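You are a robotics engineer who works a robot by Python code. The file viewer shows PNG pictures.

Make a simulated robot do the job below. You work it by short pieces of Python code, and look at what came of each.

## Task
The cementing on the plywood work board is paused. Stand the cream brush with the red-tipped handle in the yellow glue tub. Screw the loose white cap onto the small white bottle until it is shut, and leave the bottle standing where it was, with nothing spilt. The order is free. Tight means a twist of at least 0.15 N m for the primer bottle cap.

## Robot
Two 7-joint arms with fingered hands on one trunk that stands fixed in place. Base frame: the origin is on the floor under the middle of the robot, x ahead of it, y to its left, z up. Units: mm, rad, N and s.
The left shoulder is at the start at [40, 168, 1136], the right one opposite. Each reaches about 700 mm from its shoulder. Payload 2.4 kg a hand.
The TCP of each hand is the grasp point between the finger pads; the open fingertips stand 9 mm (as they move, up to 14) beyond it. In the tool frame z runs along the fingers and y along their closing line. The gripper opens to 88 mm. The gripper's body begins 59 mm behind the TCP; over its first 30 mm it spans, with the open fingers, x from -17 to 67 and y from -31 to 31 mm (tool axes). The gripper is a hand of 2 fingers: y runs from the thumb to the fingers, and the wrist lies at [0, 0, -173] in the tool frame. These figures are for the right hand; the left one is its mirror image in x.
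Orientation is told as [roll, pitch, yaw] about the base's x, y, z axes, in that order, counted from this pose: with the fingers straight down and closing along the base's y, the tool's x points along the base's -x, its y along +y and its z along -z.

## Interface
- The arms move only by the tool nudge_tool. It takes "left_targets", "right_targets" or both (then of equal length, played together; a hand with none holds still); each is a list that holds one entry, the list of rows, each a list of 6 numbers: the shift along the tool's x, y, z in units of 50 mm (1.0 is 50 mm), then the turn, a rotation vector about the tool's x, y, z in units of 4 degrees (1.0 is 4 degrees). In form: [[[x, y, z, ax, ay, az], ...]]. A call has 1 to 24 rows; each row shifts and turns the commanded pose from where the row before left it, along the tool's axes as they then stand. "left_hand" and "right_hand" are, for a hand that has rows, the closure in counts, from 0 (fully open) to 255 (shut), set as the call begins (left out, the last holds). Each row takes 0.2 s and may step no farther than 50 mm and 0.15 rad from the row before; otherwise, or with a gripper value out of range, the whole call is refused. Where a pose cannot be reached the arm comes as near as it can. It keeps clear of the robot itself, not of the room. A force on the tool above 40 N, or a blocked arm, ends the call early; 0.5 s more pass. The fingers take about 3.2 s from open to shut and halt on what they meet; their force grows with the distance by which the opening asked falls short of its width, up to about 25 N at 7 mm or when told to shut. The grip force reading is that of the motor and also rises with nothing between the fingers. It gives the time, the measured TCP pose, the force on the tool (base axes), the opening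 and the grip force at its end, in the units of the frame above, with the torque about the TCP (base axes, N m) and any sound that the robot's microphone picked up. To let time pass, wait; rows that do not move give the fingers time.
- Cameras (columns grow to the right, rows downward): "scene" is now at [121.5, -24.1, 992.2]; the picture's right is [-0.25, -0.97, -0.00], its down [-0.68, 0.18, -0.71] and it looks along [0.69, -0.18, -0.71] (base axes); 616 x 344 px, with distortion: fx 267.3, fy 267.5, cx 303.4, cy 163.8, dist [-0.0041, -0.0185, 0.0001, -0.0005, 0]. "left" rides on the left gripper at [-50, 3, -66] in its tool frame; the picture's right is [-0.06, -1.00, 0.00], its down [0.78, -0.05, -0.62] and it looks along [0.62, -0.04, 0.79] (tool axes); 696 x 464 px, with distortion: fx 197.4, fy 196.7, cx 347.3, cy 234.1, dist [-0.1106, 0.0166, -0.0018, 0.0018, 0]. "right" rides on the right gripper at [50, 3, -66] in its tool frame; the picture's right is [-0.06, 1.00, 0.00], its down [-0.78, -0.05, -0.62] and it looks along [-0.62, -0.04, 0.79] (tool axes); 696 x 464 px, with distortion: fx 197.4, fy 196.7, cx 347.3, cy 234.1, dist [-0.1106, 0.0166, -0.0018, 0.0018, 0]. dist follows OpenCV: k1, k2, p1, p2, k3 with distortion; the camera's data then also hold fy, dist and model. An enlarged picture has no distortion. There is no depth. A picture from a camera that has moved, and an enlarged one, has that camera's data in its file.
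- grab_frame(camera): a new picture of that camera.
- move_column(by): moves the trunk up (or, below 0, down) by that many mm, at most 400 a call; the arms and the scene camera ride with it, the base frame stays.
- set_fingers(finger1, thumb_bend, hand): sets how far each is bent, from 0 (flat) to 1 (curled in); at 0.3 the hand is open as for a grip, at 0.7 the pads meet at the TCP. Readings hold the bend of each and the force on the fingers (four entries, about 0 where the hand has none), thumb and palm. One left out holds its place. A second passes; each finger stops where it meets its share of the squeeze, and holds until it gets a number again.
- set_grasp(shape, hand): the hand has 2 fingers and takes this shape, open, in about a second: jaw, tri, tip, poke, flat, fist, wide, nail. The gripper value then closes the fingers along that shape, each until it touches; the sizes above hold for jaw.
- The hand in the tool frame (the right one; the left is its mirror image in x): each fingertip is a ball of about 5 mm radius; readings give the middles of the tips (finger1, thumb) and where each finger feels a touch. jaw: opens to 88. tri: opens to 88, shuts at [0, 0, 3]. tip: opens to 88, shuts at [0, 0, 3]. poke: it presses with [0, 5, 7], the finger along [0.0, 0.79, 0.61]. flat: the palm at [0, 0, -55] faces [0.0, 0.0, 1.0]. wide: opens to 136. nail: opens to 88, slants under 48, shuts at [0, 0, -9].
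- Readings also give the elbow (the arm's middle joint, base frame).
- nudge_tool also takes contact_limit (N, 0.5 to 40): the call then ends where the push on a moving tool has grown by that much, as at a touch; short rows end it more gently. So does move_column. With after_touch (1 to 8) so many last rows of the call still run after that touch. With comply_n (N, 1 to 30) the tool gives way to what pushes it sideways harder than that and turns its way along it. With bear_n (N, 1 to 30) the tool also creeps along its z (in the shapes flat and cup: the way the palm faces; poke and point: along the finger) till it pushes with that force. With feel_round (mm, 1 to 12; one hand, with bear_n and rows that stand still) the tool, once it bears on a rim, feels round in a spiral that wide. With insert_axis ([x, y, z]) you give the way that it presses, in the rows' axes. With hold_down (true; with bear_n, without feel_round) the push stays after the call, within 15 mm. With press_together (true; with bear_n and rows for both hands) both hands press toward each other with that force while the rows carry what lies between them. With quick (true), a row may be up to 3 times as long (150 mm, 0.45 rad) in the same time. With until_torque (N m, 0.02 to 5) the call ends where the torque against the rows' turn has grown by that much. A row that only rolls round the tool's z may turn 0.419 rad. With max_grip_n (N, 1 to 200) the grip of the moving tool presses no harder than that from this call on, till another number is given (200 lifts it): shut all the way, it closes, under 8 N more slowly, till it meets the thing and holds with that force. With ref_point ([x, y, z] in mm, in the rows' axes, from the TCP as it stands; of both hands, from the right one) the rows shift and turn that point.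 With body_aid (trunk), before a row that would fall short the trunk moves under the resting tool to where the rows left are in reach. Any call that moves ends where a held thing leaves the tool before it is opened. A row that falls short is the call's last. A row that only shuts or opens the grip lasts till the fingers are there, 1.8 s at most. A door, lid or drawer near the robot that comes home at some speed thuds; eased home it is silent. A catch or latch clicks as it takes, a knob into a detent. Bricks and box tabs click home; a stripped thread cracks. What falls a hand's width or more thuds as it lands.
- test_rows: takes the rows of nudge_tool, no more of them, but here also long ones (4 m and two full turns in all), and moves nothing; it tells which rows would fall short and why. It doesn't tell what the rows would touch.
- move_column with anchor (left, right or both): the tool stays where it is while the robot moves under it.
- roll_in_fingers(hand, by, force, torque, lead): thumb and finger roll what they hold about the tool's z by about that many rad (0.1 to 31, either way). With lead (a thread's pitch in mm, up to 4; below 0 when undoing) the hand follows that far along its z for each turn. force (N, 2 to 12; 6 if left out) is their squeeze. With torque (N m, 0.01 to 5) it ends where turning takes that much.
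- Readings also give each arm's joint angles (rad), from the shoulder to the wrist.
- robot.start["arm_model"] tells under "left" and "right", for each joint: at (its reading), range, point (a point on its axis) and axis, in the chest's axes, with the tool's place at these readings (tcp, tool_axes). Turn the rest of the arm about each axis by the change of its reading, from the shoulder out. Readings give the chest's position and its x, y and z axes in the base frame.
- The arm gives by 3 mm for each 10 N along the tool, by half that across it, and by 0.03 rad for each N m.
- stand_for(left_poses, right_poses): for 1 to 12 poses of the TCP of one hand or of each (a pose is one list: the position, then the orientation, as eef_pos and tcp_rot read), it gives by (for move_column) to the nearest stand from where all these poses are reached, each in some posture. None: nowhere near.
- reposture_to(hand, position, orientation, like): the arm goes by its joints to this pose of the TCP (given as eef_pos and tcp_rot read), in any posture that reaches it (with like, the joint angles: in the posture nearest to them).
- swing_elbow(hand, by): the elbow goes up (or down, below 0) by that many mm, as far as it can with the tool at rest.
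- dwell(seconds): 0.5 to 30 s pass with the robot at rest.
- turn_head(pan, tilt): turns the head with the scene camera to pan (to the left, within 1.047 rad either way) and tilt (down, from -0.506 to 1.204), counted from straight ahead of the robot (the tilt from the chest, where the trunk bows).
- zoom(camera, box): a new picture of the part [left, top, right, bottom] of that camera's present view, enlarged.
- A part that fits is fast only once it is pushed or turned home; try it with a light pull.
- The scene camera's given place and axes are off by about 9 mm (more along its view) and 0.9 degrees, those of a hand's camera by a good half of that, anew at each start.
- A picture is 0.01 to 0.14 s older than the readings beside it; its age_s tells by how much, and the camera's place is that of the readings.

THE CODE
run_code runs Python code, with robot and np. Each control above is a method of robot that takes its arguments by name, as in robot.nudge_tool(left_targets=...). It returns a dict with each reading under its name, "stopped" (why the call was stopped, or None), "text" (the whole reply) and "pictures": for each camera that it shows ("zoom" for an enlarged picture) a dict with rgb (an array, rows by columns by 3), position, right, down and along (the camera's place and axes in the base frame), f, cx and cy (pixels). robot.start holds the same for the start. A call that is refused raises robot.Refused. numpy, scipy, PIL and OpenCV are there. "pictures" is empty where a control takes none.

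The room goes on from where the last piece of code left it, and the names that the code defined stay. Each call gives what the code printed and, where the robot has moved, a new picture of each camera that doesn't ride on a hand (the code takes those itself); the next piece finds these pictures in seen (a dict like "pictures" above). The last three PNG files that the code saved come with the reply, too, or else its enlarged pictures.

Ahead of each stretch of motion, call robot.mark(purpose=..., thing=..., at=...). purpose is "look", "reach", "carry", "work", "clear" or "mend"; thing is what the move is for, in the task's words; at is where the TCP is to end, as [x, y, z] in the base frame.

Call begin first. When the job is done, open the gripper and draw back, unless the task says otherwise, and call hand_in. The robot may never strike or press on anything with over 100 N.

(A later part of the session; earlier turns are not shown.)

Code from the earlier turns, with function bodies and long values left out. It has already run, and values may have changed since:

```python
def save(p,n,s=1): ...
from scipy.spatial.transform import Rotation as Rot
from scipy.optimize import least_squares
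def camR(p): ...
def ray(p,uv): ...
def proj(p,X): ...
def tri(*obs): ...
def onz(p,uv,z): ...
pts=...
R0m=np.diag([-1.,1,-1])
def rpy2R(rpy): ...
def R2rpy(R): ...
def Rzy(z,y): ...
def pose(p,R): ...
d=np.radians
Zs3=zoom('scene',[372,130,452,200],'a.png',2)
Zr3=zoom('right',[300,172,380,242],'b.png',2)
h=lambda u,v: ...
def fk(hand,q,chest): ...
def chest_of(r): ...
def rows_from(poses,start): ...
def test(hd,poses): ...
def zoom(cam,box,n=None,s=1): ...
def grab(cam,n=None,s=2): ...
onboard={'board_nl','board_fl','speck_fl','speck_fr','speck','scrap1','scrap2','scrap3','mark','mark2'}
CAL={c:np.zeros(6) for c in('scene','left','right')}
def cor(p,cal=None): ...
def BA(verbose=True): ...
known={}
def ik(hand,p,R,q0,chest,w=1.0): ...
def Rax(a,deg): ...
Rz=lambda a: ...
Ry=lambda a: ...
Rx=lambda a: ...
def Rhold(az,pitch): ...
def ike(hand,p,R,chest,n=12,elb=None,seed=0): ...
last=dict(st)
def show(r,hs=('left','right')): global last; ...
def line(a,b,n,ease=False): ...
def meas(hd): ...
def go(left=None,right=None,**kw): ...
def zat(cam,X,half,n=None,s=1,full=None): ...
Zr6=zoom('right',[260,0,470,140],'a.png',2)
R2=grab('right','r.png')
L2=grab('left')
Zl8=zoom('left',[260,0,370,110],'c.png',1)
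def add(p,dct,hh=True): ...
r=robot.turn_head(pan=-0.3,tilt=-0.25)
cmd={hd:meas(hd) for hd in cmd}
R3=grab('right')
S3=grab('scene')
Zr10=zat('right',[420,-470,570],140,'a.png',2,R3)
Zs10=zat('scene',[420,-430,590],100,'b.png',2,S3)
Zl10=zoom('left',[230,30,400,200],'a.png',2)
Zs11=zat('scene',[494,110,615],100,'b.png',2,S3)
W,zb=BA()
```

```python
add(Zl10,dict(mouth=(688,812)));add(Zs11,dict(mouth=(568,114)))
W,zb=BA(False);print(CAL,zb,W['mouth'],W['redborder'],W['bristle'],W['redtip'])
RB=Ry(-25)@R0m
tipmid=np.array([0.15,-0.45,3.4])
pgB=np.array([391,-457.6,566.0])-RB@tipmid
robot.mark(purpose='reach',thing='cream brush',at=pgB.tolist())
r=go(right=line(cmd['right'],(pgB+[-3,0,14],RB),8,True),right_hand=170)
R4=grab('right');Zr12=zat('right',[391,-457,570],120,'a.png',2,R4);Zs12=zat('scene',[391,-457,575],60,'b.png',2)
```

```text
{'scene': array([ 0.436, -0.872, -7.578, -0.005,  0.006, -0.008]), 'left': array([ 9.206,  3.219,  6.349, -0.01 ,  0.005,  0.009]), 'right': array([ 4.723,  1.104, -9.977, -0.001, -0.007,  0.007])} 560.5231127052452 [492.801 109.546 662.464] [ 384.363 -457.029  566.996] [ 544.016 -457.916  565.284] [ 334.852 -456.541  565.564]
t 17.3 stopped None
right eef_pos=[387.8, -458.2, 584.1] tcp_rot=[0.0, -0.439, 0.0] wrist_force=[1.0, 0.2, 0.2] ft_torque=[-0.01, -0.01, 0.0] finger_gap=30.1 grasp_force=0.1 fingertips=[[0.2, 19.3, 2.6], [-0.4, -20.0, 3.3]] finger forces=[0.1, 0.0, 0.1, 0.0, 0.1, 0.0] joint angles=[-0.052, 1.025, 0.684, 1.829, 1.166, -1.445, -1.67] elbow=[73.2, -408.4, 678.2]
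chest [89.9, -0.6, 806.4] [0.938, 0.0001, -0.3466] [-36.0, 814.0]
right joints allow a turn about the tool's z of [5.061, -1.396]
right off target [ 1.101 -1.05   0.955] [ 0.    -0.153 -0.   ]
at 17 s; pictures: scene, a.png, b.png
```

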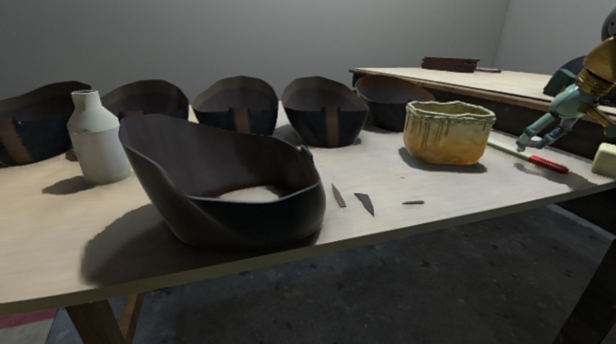

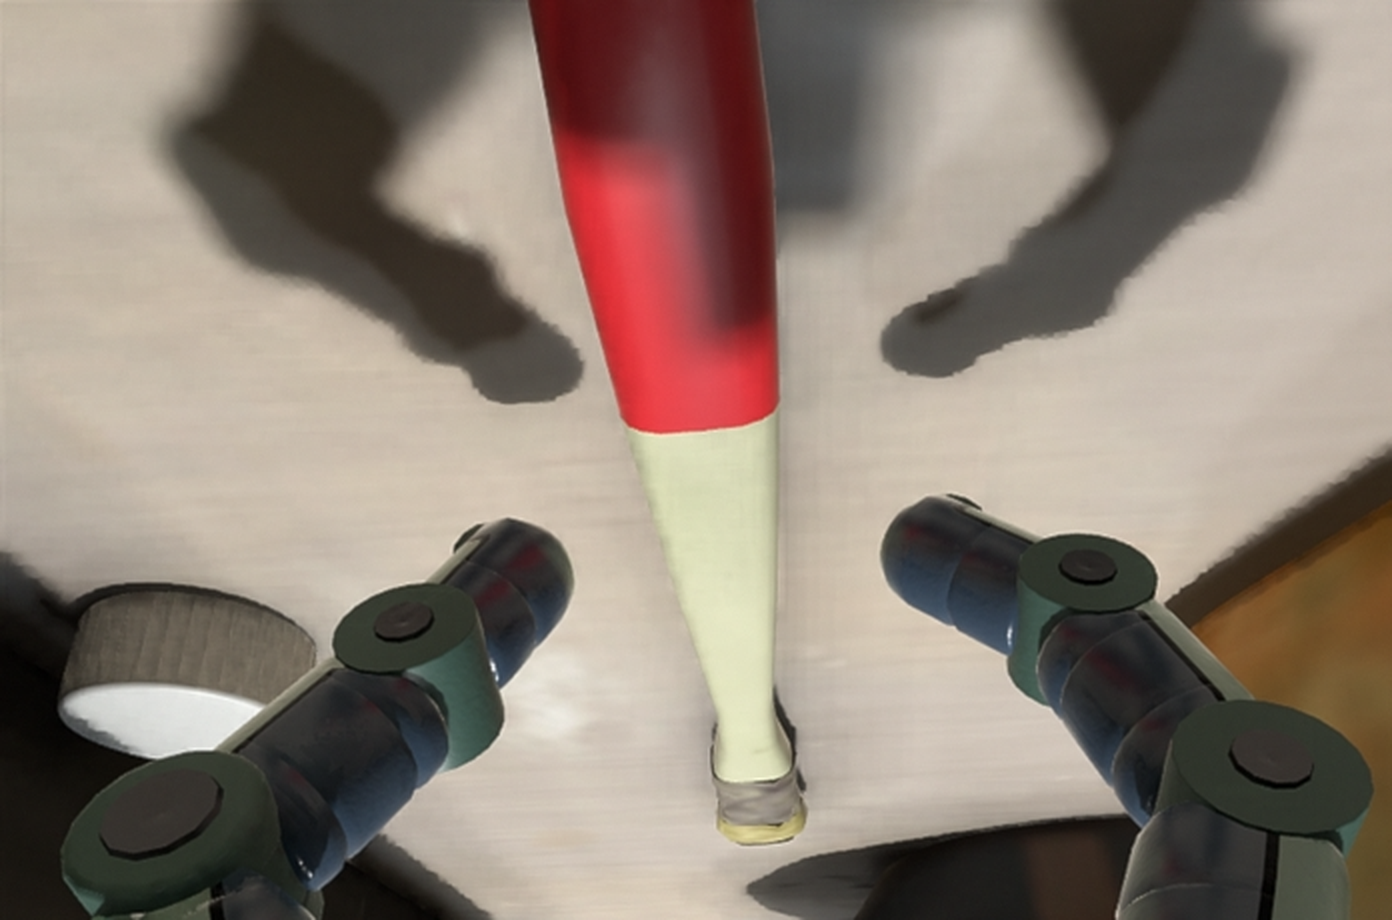

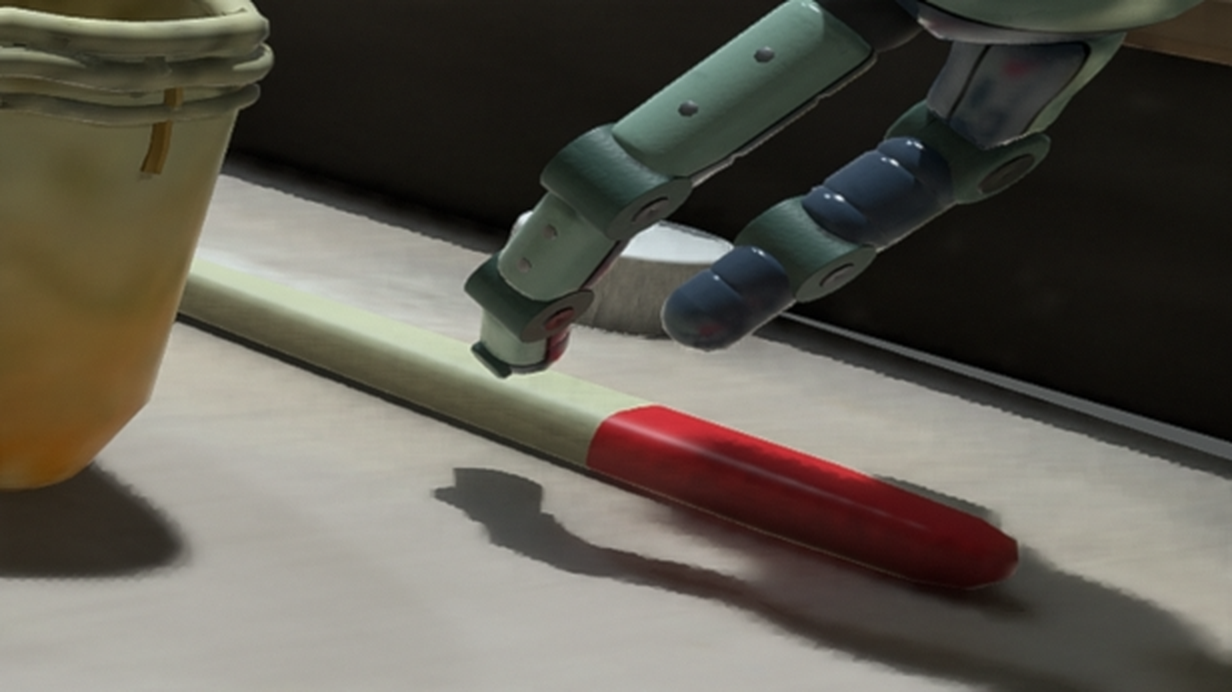

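```python
def BA(verbose=True):
    names=list(pts);cams=list(CAL)
    ob=[]
    for i,k in enumerate(names):
        for p,uv in pts[k]:
            o,dd=ray(p,uv);R=camR(p)
            ob.append((i,cams.index(p['cam']),o,R,R.T@dd,np.hypot(0.8/p['f'],0.0012)))
    I=np.array([o[0] for o in ob]);C=np.array([o[1] for o in ob]);O=np.array([o[2] for o in ob]);RR=np.array([o[3] for o in ob]);D=np.array([o[4] for o in ob]);SG=np.array([o[5] for o in ob])
    X0=np.array([known[k][0] if k in known else tri(*[(cor(p),uv) for p,uv in pts[k]])[0] for k in names]);B=[i for i,k in enumerate(names) if k in onboard]
    sig=np.array([[6,6,10,.009,.009,.009],[5,5,8,.007,.007,.007],[5,5,8,.007,.007,.007]])
    def f(x):
        E=x[:18].reshape(3,6);zb=x[18];X=x[19:].reshape(-1,3)
        c=np.einsum('nji,nj->ni',RR,X[I]-O)-E[C,:3]
        c=Rot.from_rotvec(E[C,3:]).inv().apply(c);n=np.linalg.norm(c,axis=1);c/=n[:,None]
        r=[(np.cross(c,D)/np.hypot(SG,0.4/n)[:,None]).ravel(),(E/sig).ravel(),(X[B,2]-zb)/0.7]
        for k,(val,s) in known.items():
            r.append(np.ravel(((zb if k=='zb' else X[names.index(k)])-val)/s))
        return np.concatenate(r)
    s=least_squares(f,np.r_[np.concatenate(list(CAL.values())),560,X0.ravel()],loss='soft_l1',x_scale='jac')
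    E=s.x[:18].reshape(3,6);X=s.x[19:].reshape(-1,3)
    sd=np.sqrt(np.diag(np.linalg.pinv(s.jac.T@s.jac,rcond=1e-14)))
    for c,e in zip(cams,E): CAL[c]=e
    res=np.linalg.norm(s.fun[:3*len(ob)].reshape(-1,3),axis=1)
    print(E,'\nzb',s.x[18],sd[18])
    for i,k in enumerate(names):
        if verbose is True or k in verbose: print(k,X[i].round(1),sd[19+3*i:22+3*i].round(1),res[I==i].round(1))
    return dict(zip(names,X)),s.x[18]
def tips(hd):
    P,R=meas(hd);return P+np.array(last[hd+'_fingertips'])@R.T
T=tips('right');print(T,proj(cor(Zr12),T)*2+.5,proj(cor(Zs12),T)*2+.5)
add(Zr12,dict(f1a=(934,550),tha=(519,575)));add(Zs12,dict(tha=(699,316)))
known.update(f1a=(T[0],0.4),tha=(T[1],0.4))
W,zb=BA(['f1a','tha','mouth','captop','redborder','bristle','redtip'])
print([onz(cor(Zr12),h(*uv),565.5).round(1) for uv in[(620,412),(779,400)]])
```

```text
[[ 388.724 -438.9    581.662]
 [ 389.565 -478.2    581.283]] [[911.014 561.179]
 [479.06  586.742]] [[546.023 330.615]
 [724.367 307.67 ]]
[[  1.623  -0.927  -8.525  -0.004   0.006  -0.008]
 [  9.665   4.173   4.895  -0.011   0.006   0.009]
 [  2.307   1.965 -10.654  -0.001  -0.006   0.007]] 
zb 560.9027314816452 1.0205345129590322
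mouth [493.1 109.2 662.7] [0.7 0.6 1. ] [0.6 0.4 0.5 0.5 1.4 1.6 0.8]
captop [ 438.7 -537.1  573.6] [1.1 0.9 0.9] [0.2 0.5 0.6 0.5 0.5 0.9 0.4 0.5 0.2]
redtip [ 334.7 -458.7  565.9] [0.9 0.7 1. ] [0.4 1.  1.1 2.  0.7 1.3 0.6 0.6]
redborder [ 384.2 -459.1  567.4] [0.9 0.7 0.9] [1.1 1.1 0.6 0.7 0.3 0.3 1.7 0.5]
bristle [ 544.4 -459.9  565.4] [1.3 0.8 1.1] [0.5 0.2 0.6 0.4 0.3 0.4 1. ]
f1a [ 388.7 -438.9  581.6] [0.4 0.4 0.4] [0.3]
tha [ 389.7 -477.5  581. ] [0.4 0.8 0.4] [1.2 1.1]
[array([ 386.4, -467.4,  565.5]), array([ 386.1, -452.1,  565.5])]
at 17 s; pictures: none, as the robot has not moved
```

```python
pt=cmd['right'][0]+[3,-1.0,-16.5]
robot.mark(purpose='reach',thing='cream brush',at=pt.tolist())
r=go(right=line(cmd['right'],(pt+[0,0,4.5],RB),3)+line((pt+[0,0,4.5],RB),(pt,RB),3),contact_limit=3)
print(tips('right'))
Zr13=zat('right',[391,-457,570],120,'a.png',2);Zs13=zat('scene',[391,-457,575],60,'b.png',2)
```

```text
t 19.2 stopped stopped in row 6 (right hand): the force on the tool changed by as much as was asked; the commanded pose now lies on the row's line, as far along as the tool got
right eef_pos=[392.0, -459.0, 570.1] tcp_rot=[0.0, -0.439, 0.0] wrist_force=[-0.9, -0.1, 2.1] ft_torque=[0.01, 0.02, 0.0] finger_gap=27.4 grasp_force=0.0 fingertips=[[-0.3, 18.6, 3.9], [-0.4, -20.0, 3.3]] finger forces=[1.2, 0.0, 0.0, 0.0, 0.7, 0.0] joint angles=[-0.045, 1.016, 0.639, 1.806, 1.15, -1.401, -1.681] elbow=[74.0, -408.7, 673.4]
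chest [89.8, -0.5, 806.4] [0.9381, 0.0, -0.3465] [-36.0, 814.0]
right_touch [[3.6, 19.5, 8.4], [3.2, -23.3, 8.9]]
right joints allow a turn about the tool's z of [5.236, -1.396]
stopped in row 6 (right hand) the force on the tool changed by as much as was asked; the commanded pose now lies on the row's line, as far along as the tool got
right off target [ 2.301 -0.85   3.455] [ 0.    -0.153  0.   ]
[[ 393.929 -440.4    566.697]
 [ 393.765 -479.     567.283]]
at 19 s; pictures: scene, a.png, b.png
```

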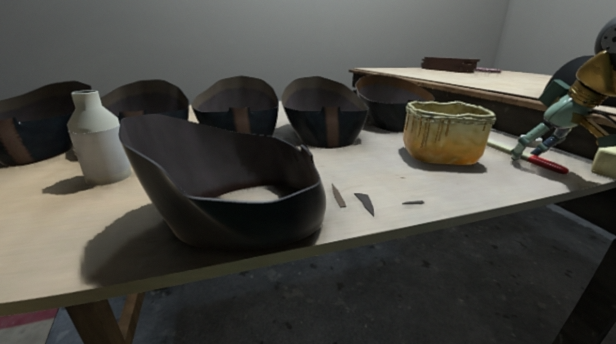

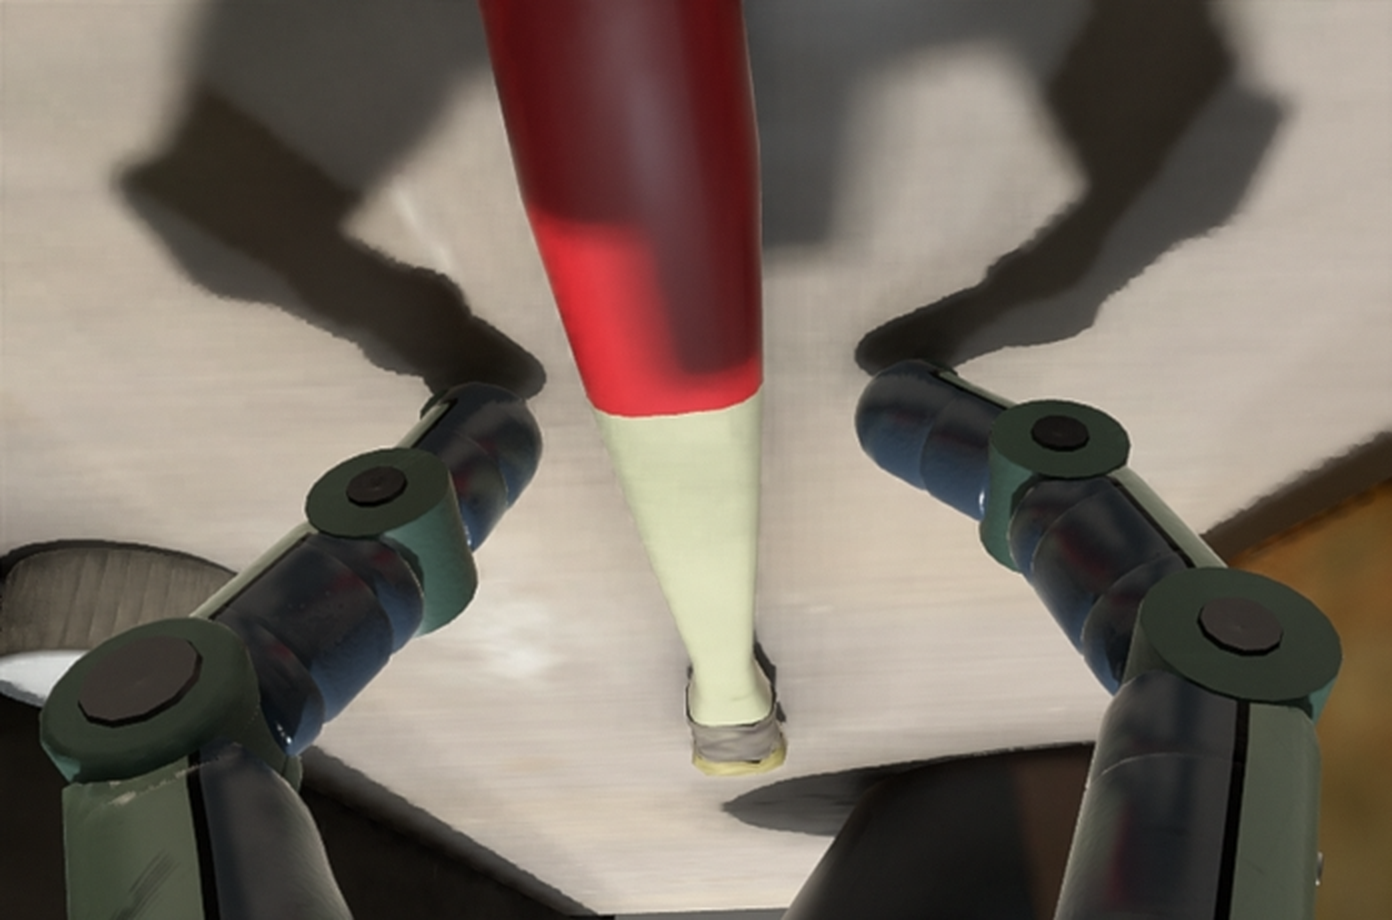

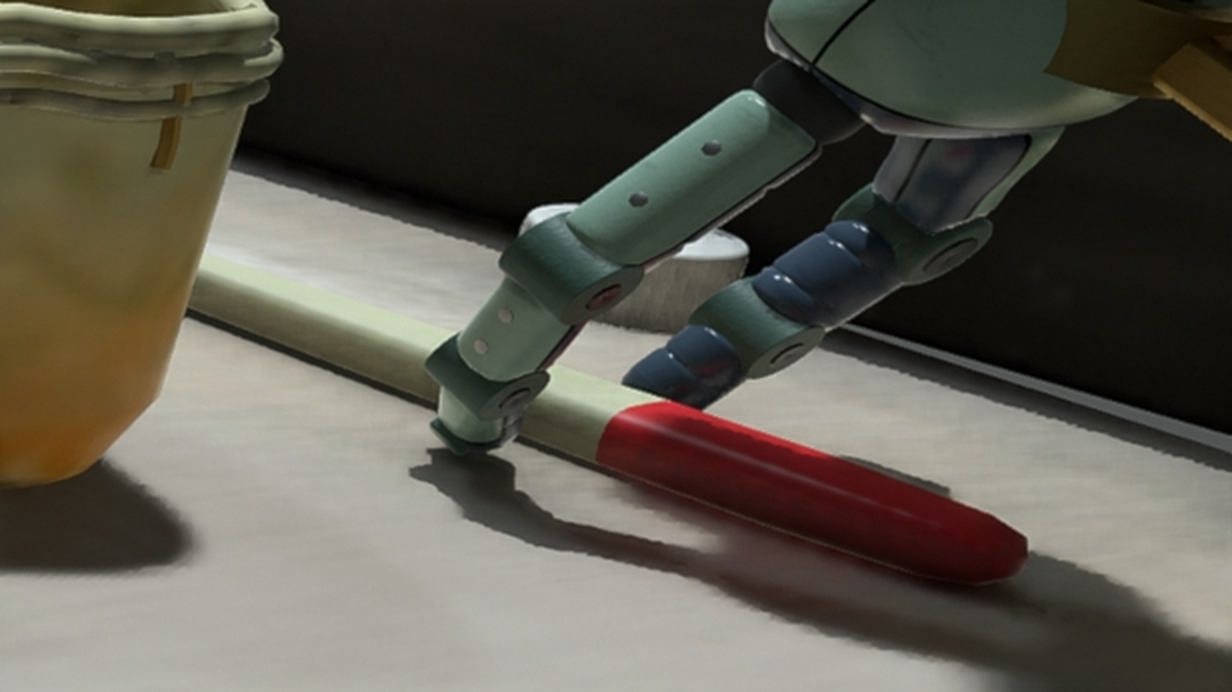

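```python
known['zb']=(560.8,0.5)
cmd['right']=(np.array([pt[0],pt[1],570.0]),RB)
r=go(right=[cmd['right']]*3,right_hand=255,max_grip_n=16)
print(tips('right'))
Zr13=zat('right',[391,-457,570],120,'a.png',2);Zs13=zat('scene',[391,-457,575],60,'b.png',2)
```

```text
t 20.9 stopped None
right eef_pos=[392.0, -458.9, 569.9] tcp_rot=[0.0, -0.439, 0.0] wrist_force=[-0.2, -0.3, 1.8] ft_torque=[-0.02, -0.02, 0.02] finger_gap=10.4 grasp_force=7.5 fingertips=[[0.3, 9.4, 3.4], [-0.1, -9.7, 3.1]] finger forces=[8.0, 0.0, 0.0, 0.0, 8.2, 0.1] joint angles=[-0.045, 1.016, 0.639, 1.805, 1.15, -1.401, -1.681] elbow=[74.0, -408.7, 673.4]
chest [89.9, -0.5, 806.4] [0.938, 0.0001, -0.3465] [-36.0, 814.0]
left_mean force [0.04, -0.1, 0.03]
right_mean force [0.14, -0.1, 2.42]
right_touch [[0.2, 8.1, 4.1], [0.0, -7.5, 4.1]]
right joints allow a turn about the tool's z of [5.236, -1.396]
right off target [ 2.301 -0.75  -0.1  ] [ 0.    -0.153  0.   ]
[[ 393.174 -449.5    566.695]
 [ 393.408 -468.6    567.136]]
at 21 s; pictures: scene, a.png, b.png
```

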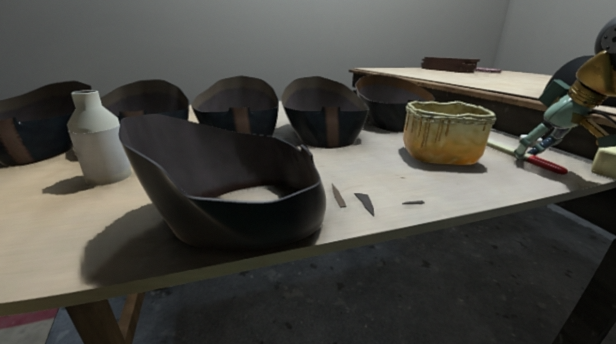

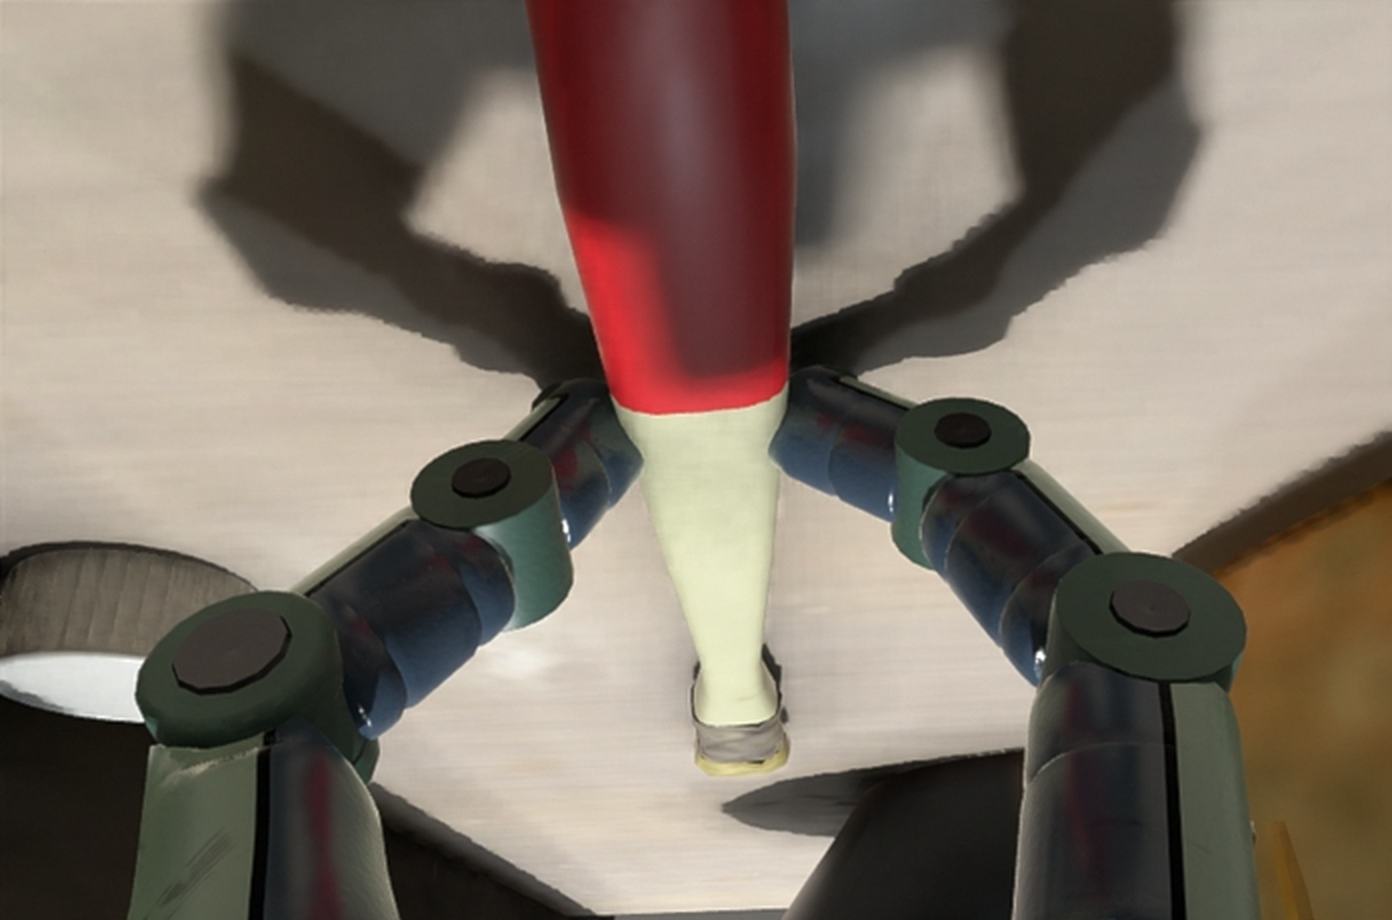

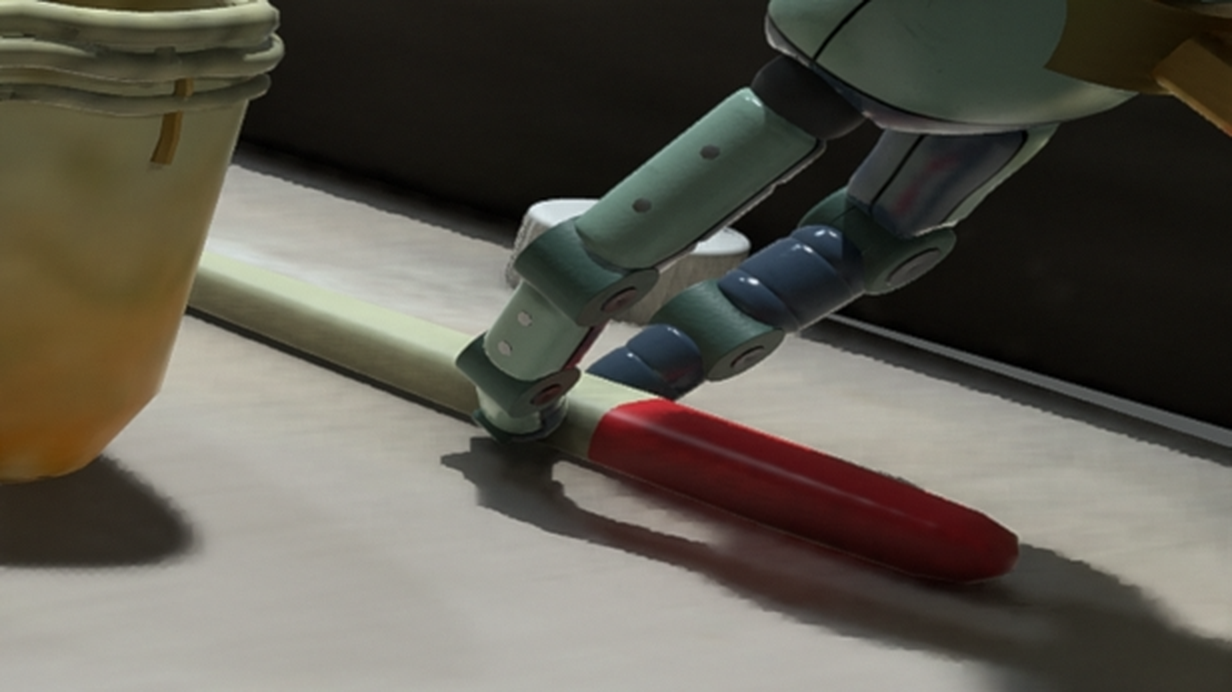

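```python
Pg,Rg=meas('right')
tip_t=Rg.T@(np.array([544.4,-459.7,565])-Pg);red_t=Rg.T@(np.array([334.7,-458,565.7])-Pg);print(tip_t,red_t)
pt=cmd['right'][0]+[-4,0,60]
robot.mark(purpose='carry',thing='cream brush',at=pt.tolist())
r=go(right=line(cmd['right'],(pt,RB),7,True))
Zr14=zoom('right',[250,110,450,300],'a.png',2);Zs14=zat('scene',[420,-430,610],100,'b.png',2)
print('rim',[onz(cor(Zr3),h(*uv),630)[:2].round(0) for uv in [(470,345),(700,380),(960,490),(925,650),(830,805),(600,765),(375,685),(395,500)]])
print('rimS',[onz(cor(Zs3),h(*uv),630)[:2].round(0) for uv in [(865,375),(640,372),(415,300),(392,200),(410,105),(600,108),(800,145),(865,260)]])
print('glue',tri((cor(Zr3),h(712,441)),(cor(Zr6),h(900,488))))
for z in (575,585,595):
    print(z,[onz(cor(p),h(*uv),z)[:2].round(0) for p,uv in[(Zr3,(500,590)),(Zr3,(700,650)),(Zs3,(450,256)),(Zs3,(620,272)),(Zr6,(790,580)),(Zr6,(870,620))]])
```

```text
[-135.866   -0.8     69.211] [ 53.652   0.9   -20.553]
t 22.7 stopped None
right eef_pos=[387.7, -458.6, 628.0] tcp_rot=[0.0, -0.439, 0.0] wrist_force=[-0.2, -0.2, -0.8] ft_torque=[0.03, -0.02, 0.03] finger_gap=10.1 grasp_force=6.5 fingertips=[[0.3, 9.4, 3.4], [0.1, -11.7, 3.9]] finger forces=[6.7, 0.0, 0.0, 0.0, 6.8, 0.0] joint angles=[-0.033, 1.089, 0.777, 1.854, 1.234, -1.56, -1.635] elbow=[79.7, -413.6, 691.3]
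chest [90.0, -0.7, 806.4] [0.938, 0.0001, -0.3467] [-36.0, 814.0]
right_touch [[-0.1, 8.1, 3.2], [-0.2, -8.0, 2.7]]
right joints allow a turn about the tool's z of [4.887, -1.396]
right off target [ 2.001 -0.45  -2.   ] [ 0.    -0.153  0.   ]
rim [array([ 397., -369.]), array([ 406., -334.]), array([ 429., -294.]), array([ 460., -301.]), array([ 492., -319.]), array([ 480., -359.]), array([ 460., -396.]), array([ 424., -386.])]
rimS [array([ 397., -368.]), array([ 408., -326.]), array([ 437., -292.]), array([ 466., -302.]), array([ 493., -320.]), array([ 482., -360.]), array([ 461., -395.]), array([ 426., -388.])]
glue (array([ 451.217, -337.856,  569.29 ]), array([0.122, 0.122]))
575 [array([ 478., -381.]), array([ 495., -344.]), array([ 497., -347.]), array([ 482., -383.]), array([ 475., -378.]), array([ 492., -343.])]
585 [array([ 471., -380.]), array([ 488., -343.]), array([ 488., -340.]), array([ 474., -375.]), array([ 470., -379.]), array([ 487., -345.])]
595 [array([ 465., -378.]), array([ 481., -342.]), array([ 479., -332.]), array([ 465., -366.]), array([ 466., -381.]), array([ 482., -348.])]
at 23 s; pictures: scene, a.png, b.png
```

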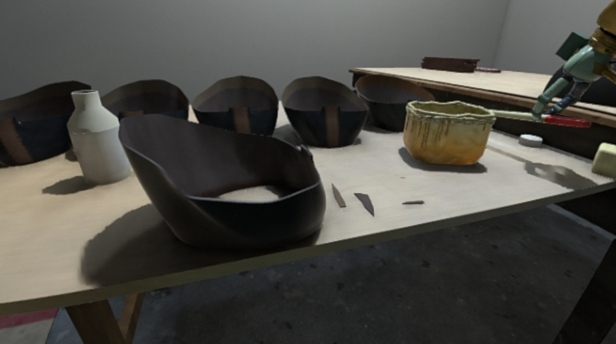

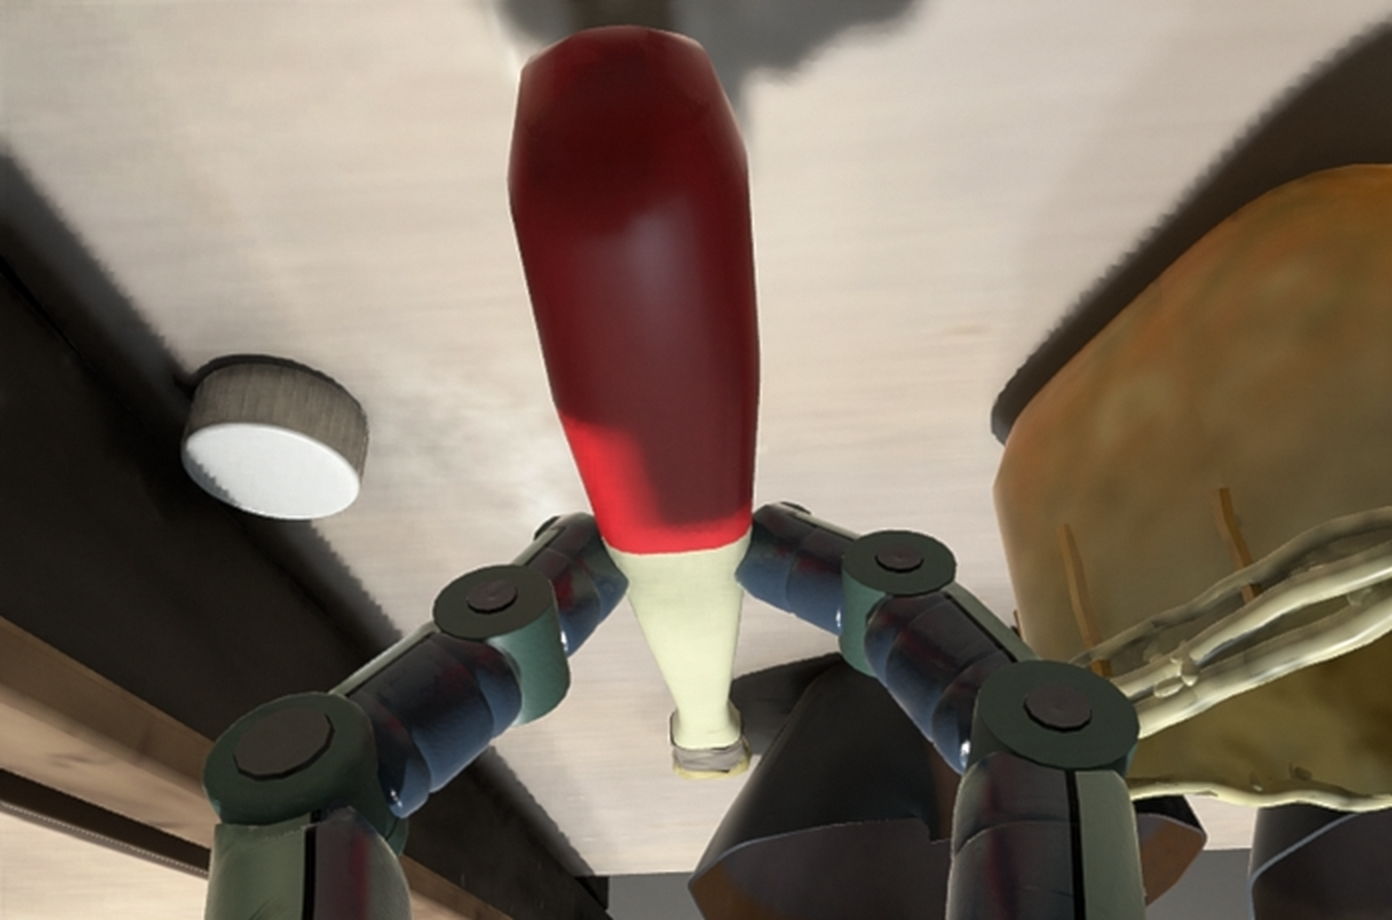

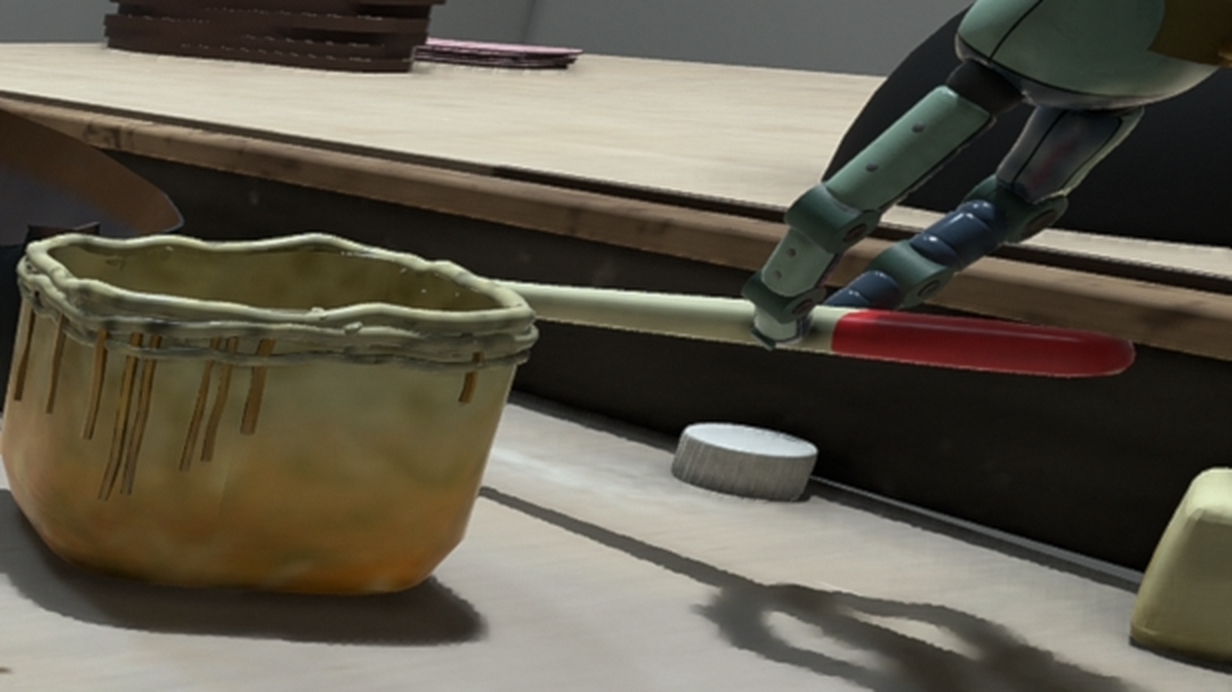

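```python
add(Zr14,dict(captop=(271,471)))
P,R=meas('right');piv=np.array([0.2,0,3.5])
def brush_t(dr): return piv+Ry(dr)@(tip_t-piv),piv+Ry(dr)@(red_t-piv)
for dr in(0,3,6,9):
    a,b=brush_t(dr);print(dr,proj(cor(Zs14),[P+R@b,P+R@(piv+(a-piv)*.5)]).ravel()*2+.5,proj(cor(Zr14),[P+R@(piv+(a-piv)*.93)])*2+.5,P+R@a)
u=np.array([np.cos(d(-23)),np.sin(d(-23)),0]);tubc=np.array([444.5,-345,0])
dr=4
a,b=brush_t(dr)
def Rbr(th): return Rz(-203)@Ry(th-dr-25)@R0m
Rt=Rbr(84);tipT=tubc+u*19+[0,0,650];Pt=tipT-Rt@a;print(Pt,Rt[:,2],Rt@(b-a)/np.linalg.norm(b-a))
p0=cmd['right'][0]
rv=Rot.from_matrix(Rt@RB.T).as_rotvec();ang=np.linalg.norm(rv);rv2=rv/ang*(ang-2*np.pi);print(rv2,np.linalg.norm(rv2)/24)
def bez(P,t):
    P=[np.array(x,float) for x in P]
    while len(P)>1: P=[x*(1-t)+y*t for x,y in zip(P,P[1:])]
    return P[0]
path=[(bez([p0,p0+[0,0,130],Pt+[10,-90,15],Pt],t),Rot.from_rotvec(rv2*t).as_matrix()@RB) for t in np.linspace(0,1,25)[1:]]
q=np.array(last['right_joint angles']);ch=chest_of(last)
for i,(p,R_) in enumerate(path):
    q,e=ik('right',p,R_,q,ch)
    if i%2: print(p.round(),(p+R_@a).round(),q,round(e,1),fk('right',q,ch)[2][3].round())
print(test('right',path))
print(test('right',path[1::2]+[(Pt-[0,0,85],Rt)]))
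```

```text
0 [1112.852  392.523  523.32   267.055] [[709.286 828.274]] [ 540.1 -459.4  623.1]
3 [1119.27   378.168  519.741  280.962] [[708.011 798.847]] [ 539.807 -459.4    615.195]
6 [1124.738  363.538  516.86   294.883] [[706.711 769.874]] [ 539.1   -459.4    607.315]
9 [1129.225  348.693  514.675  308.798] [[705.386 741.283]] [ 537.982 -459.4    599.484]
[ 471.593 -357.369  802.319] [ 0.754 -0.32  -0.574] [ 0.088 -0.046  0.995]
[ 2.198 -0.447 -2.619] 0.14367675481253417
[ 388. -458.  661.] [ 536. -489.  648.] [ 0.014  1.112  0.832  1.815  1.331 -1.612 -1.391] 0.0 [  90. -419.  699.]
[ 393. -457.  689.] [ 532. -517.  673.] [ 0.057  1.14   0.869  1.783  1.411 -1.625 -1.126] 0.0 [  96. -422.  706.]
[ 401. -455.  714.] [ 525. -540.  689.] [ 0.093  1.165  0.888  1.764  1.467 -1.604 -0.847] 0.0 [ 100. -424.  712.]
[ 410. -452.  736.] [ 515. -557.  698.] [ 0.123  1.184  0.894  1.763  1.495 -1.559 -0.553] 0.0 [ 104. -426.  717.]
[ 421. -448.  755.] [ 503. -564.  700.] [ 0.149  1.198  0.888  1.784  1.493 -1.497 -0.241] 0.0 [ 107. -427.  721.]
[ 432. -442.  771.] [ 491. -562.  697.] [ 0.171  1.211  0.869  1.824  1.458 -1.427  0.093] 0.0 [ 110. -428.  724.]
[ 444. -434.  783.] [ 479. -549.  689.] [ 0.19   1.228  0.836  1.879  1.39  -1.361  0.454] 0.0 [ 113. -429.  728.]
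[ 454. -423.  793.] [ 469. -525.  680.] [ 0.209  1.257  0.786  1.944  1.294 -1.311  0.845] 0.0 [ 116. -430.  734.]
[ 462. -411.  800.] [ 463. -492.  671.] [ 0.23   1.306  0.716  2.012  1.185 -1.286  1.267] 0.0 [ 120. -433.  746.]
[ 469. -396.  804.] [ 459. -451.  662.] [ 0.246  1.388  0.631  2.076  1.086 -1.285  1.716] 0.0 [ 124. -436.  766.]
[ 472. -378.  805.] [ 459. -404.  655.] [ 0.233  1.518  0.555  2.133  1.027 -1.295  2.191] 0.0 [ 129. -438.  799.]
[ 472. -357.  802.] [ 462. -352.  650.] [ 0.162  1.679  0.541  2.182  1.021 -1.32   2.67 ] 0.0 [ 137. -434.  839.]
every row is in reach
right fingertips at the last pose, as now bent (base frame): [[471.0, -368.0, 801.0], [479.0, -349.0, 801.0]]
every row is in reach
right fingertips at the last pose, as now bent (base frame): [[471.0, -368.0, 715.0], [479.0, -349.0, 716.0]]
at 23 s; pictures: scene
```

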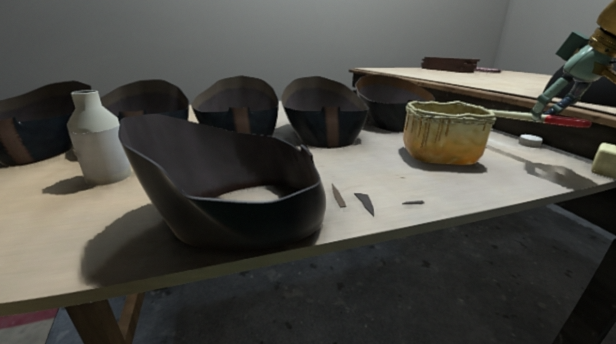

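```python
dr=6.5;a,b=brush_t(dr)
Rt=Rbr(83);tipT=tubc+u*17+[0,0,650];Pt=tipT-Rt@a
rv=Rot.from_matrix(Rt@RB.T).as_rotvec();ang=np.linalg.norm(rv);rv2=rv/ang*(ang-2*np.pi)
path=[(bez([p0,p0+[0,0,150],Pt+[10,-90,15],Pt],t),Rot.from_rotvec(rv2*t).as_matrix()@RB) for t in np.linspace(0,1,25)[1:]]
robot.mark(purpose='carry',thing='cream brush',at=Pt.tolist())
r=go(right=path)
R5=grab('right','a.png');Zs15=zat('scene',[450,-350,700],150,'b.png',2);Zl15=zat('left',[450,-350,700],75,'c.png',2)
```

```text
t 28.5 stopped None
right eef_pos=[473.2, -358.3, 801.4] tcp_rot=[-0.007, 0.899, 2.738] wrist_force=[-0.7, -0.4, -0.2] ft_torque=[0.0, 0.01, 0.01] finger_gap=10.1 grasp_force=7.0 fingertips=[[0.3, 9.4, 3.4], [0.1, -11.7, 3.9]] finger forces=[6.7, 0.0, 0.0, 0.0, 6.9, 0.0] joint angles=[0.297, 1.761, 0.389, 2.138, 1.134, -1.278, 2.663] elbow=[136.5, -430.0, 860.0]
chest [90.1, -0.5, 806.5] [0.9379, 0.0, -0.3468] [-36.0, 814.0]
right_touch [[-0.3, 7.9, 3.4], [0.0, -7.2, 4.4]]
right joints allow a turn about the tool's z of [0.349, -6.109]
right off target [ 0.924 -0.641 -0.834] [ 0.226 -0.106  0.19 ]
at 28 s; pictures: scene, a.png, b.png, c.png
```

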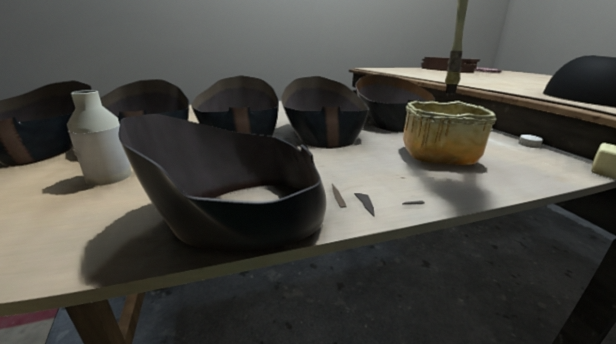

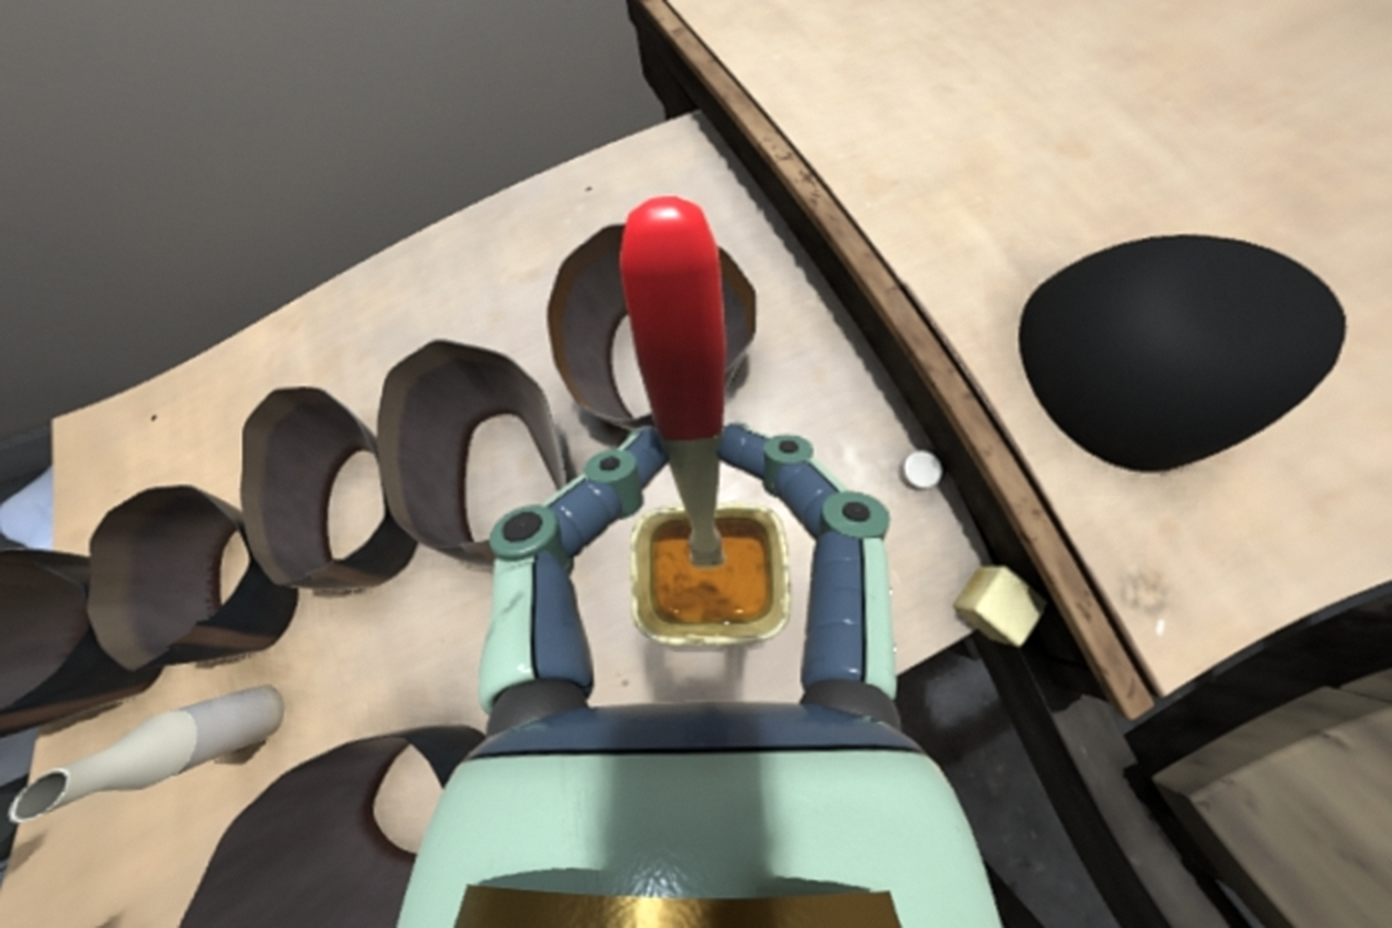

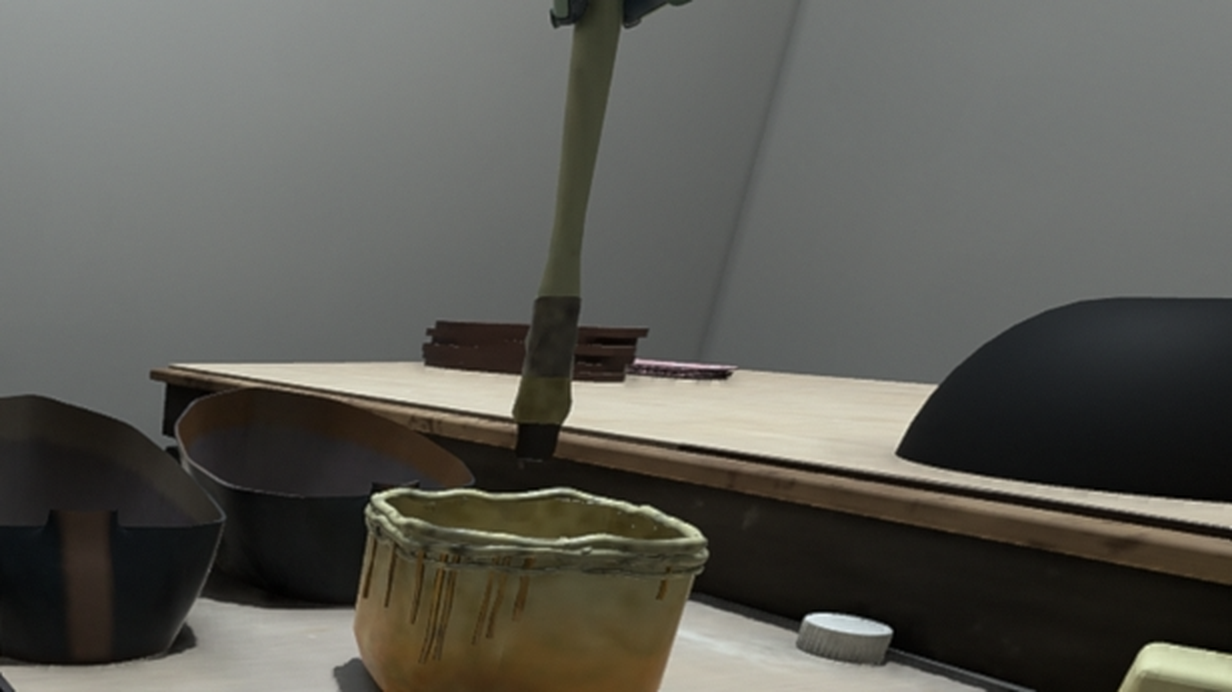

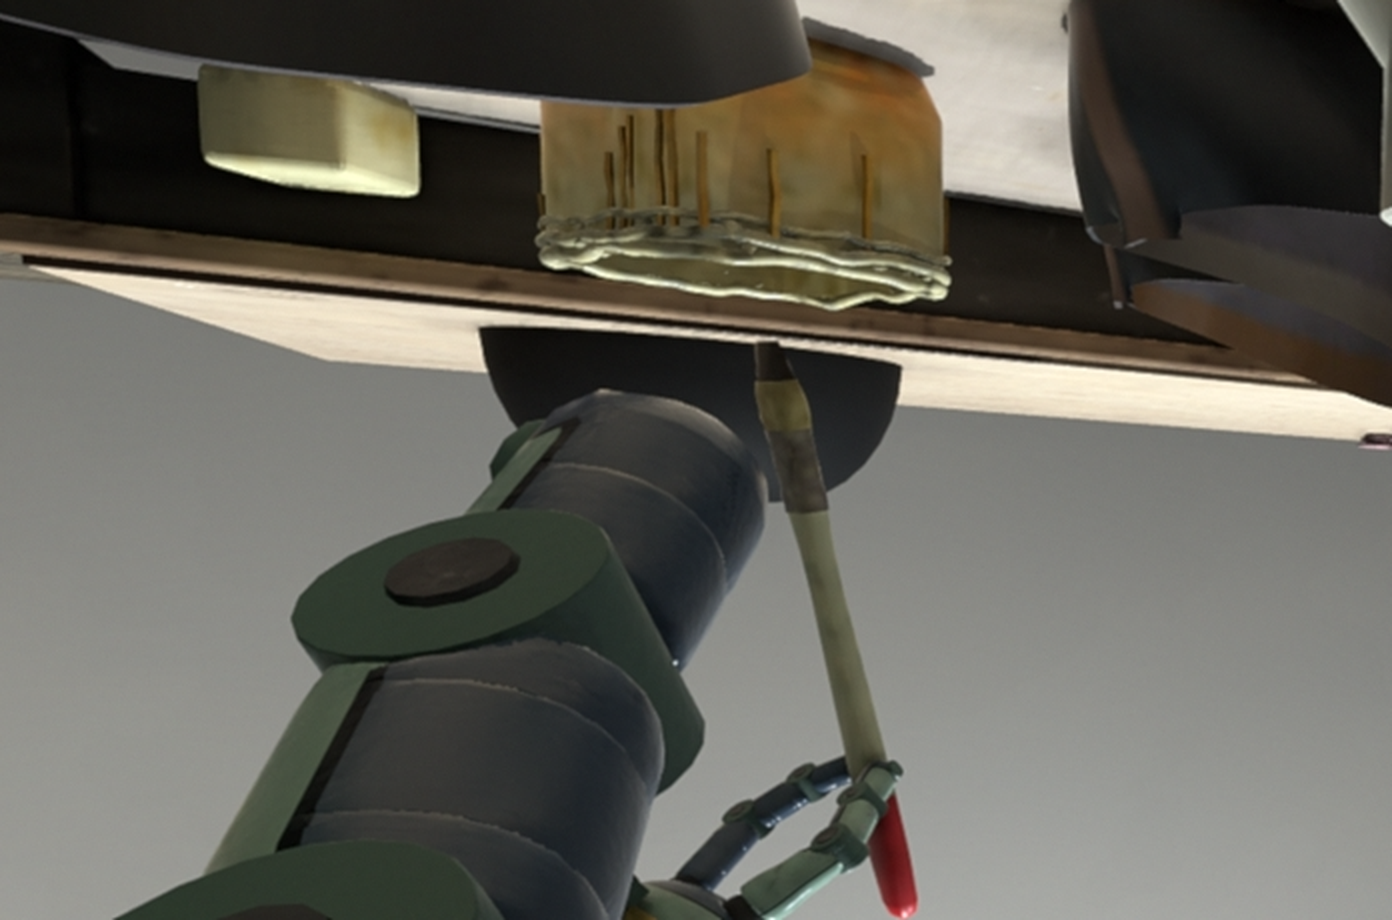

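```python
Zr15=zoom('right',[290,240,420,335],'a.png',2)
Zr16=zoom('right',[420,190,540,275],'b.png',2)
P,R=meas('right')
print('tip',tri((cor(Zs15),h(533,461)),(cor(Zl15),h(767,343))),P+R@a)
print('ferrule',tri((cor(Zs15),h(558,297)),(cor(Zl15),h(808,512))))
print(proj(cor(Zl15),[P+R@piv,P+R@b])*2+.5)
```

```text
tip (array([ 448.07 , -345.09 ,  652.463]), array([0.942, 0.942])) [ 461.333 -351.722  649.168]
ferrule (array([ 459.156, -351.066,  708.767]), array([0.361, 0.361]))
[[865.781 764.084]
 [888.403 916.061]]
at 28 s; pictures: a.png, b.png
```

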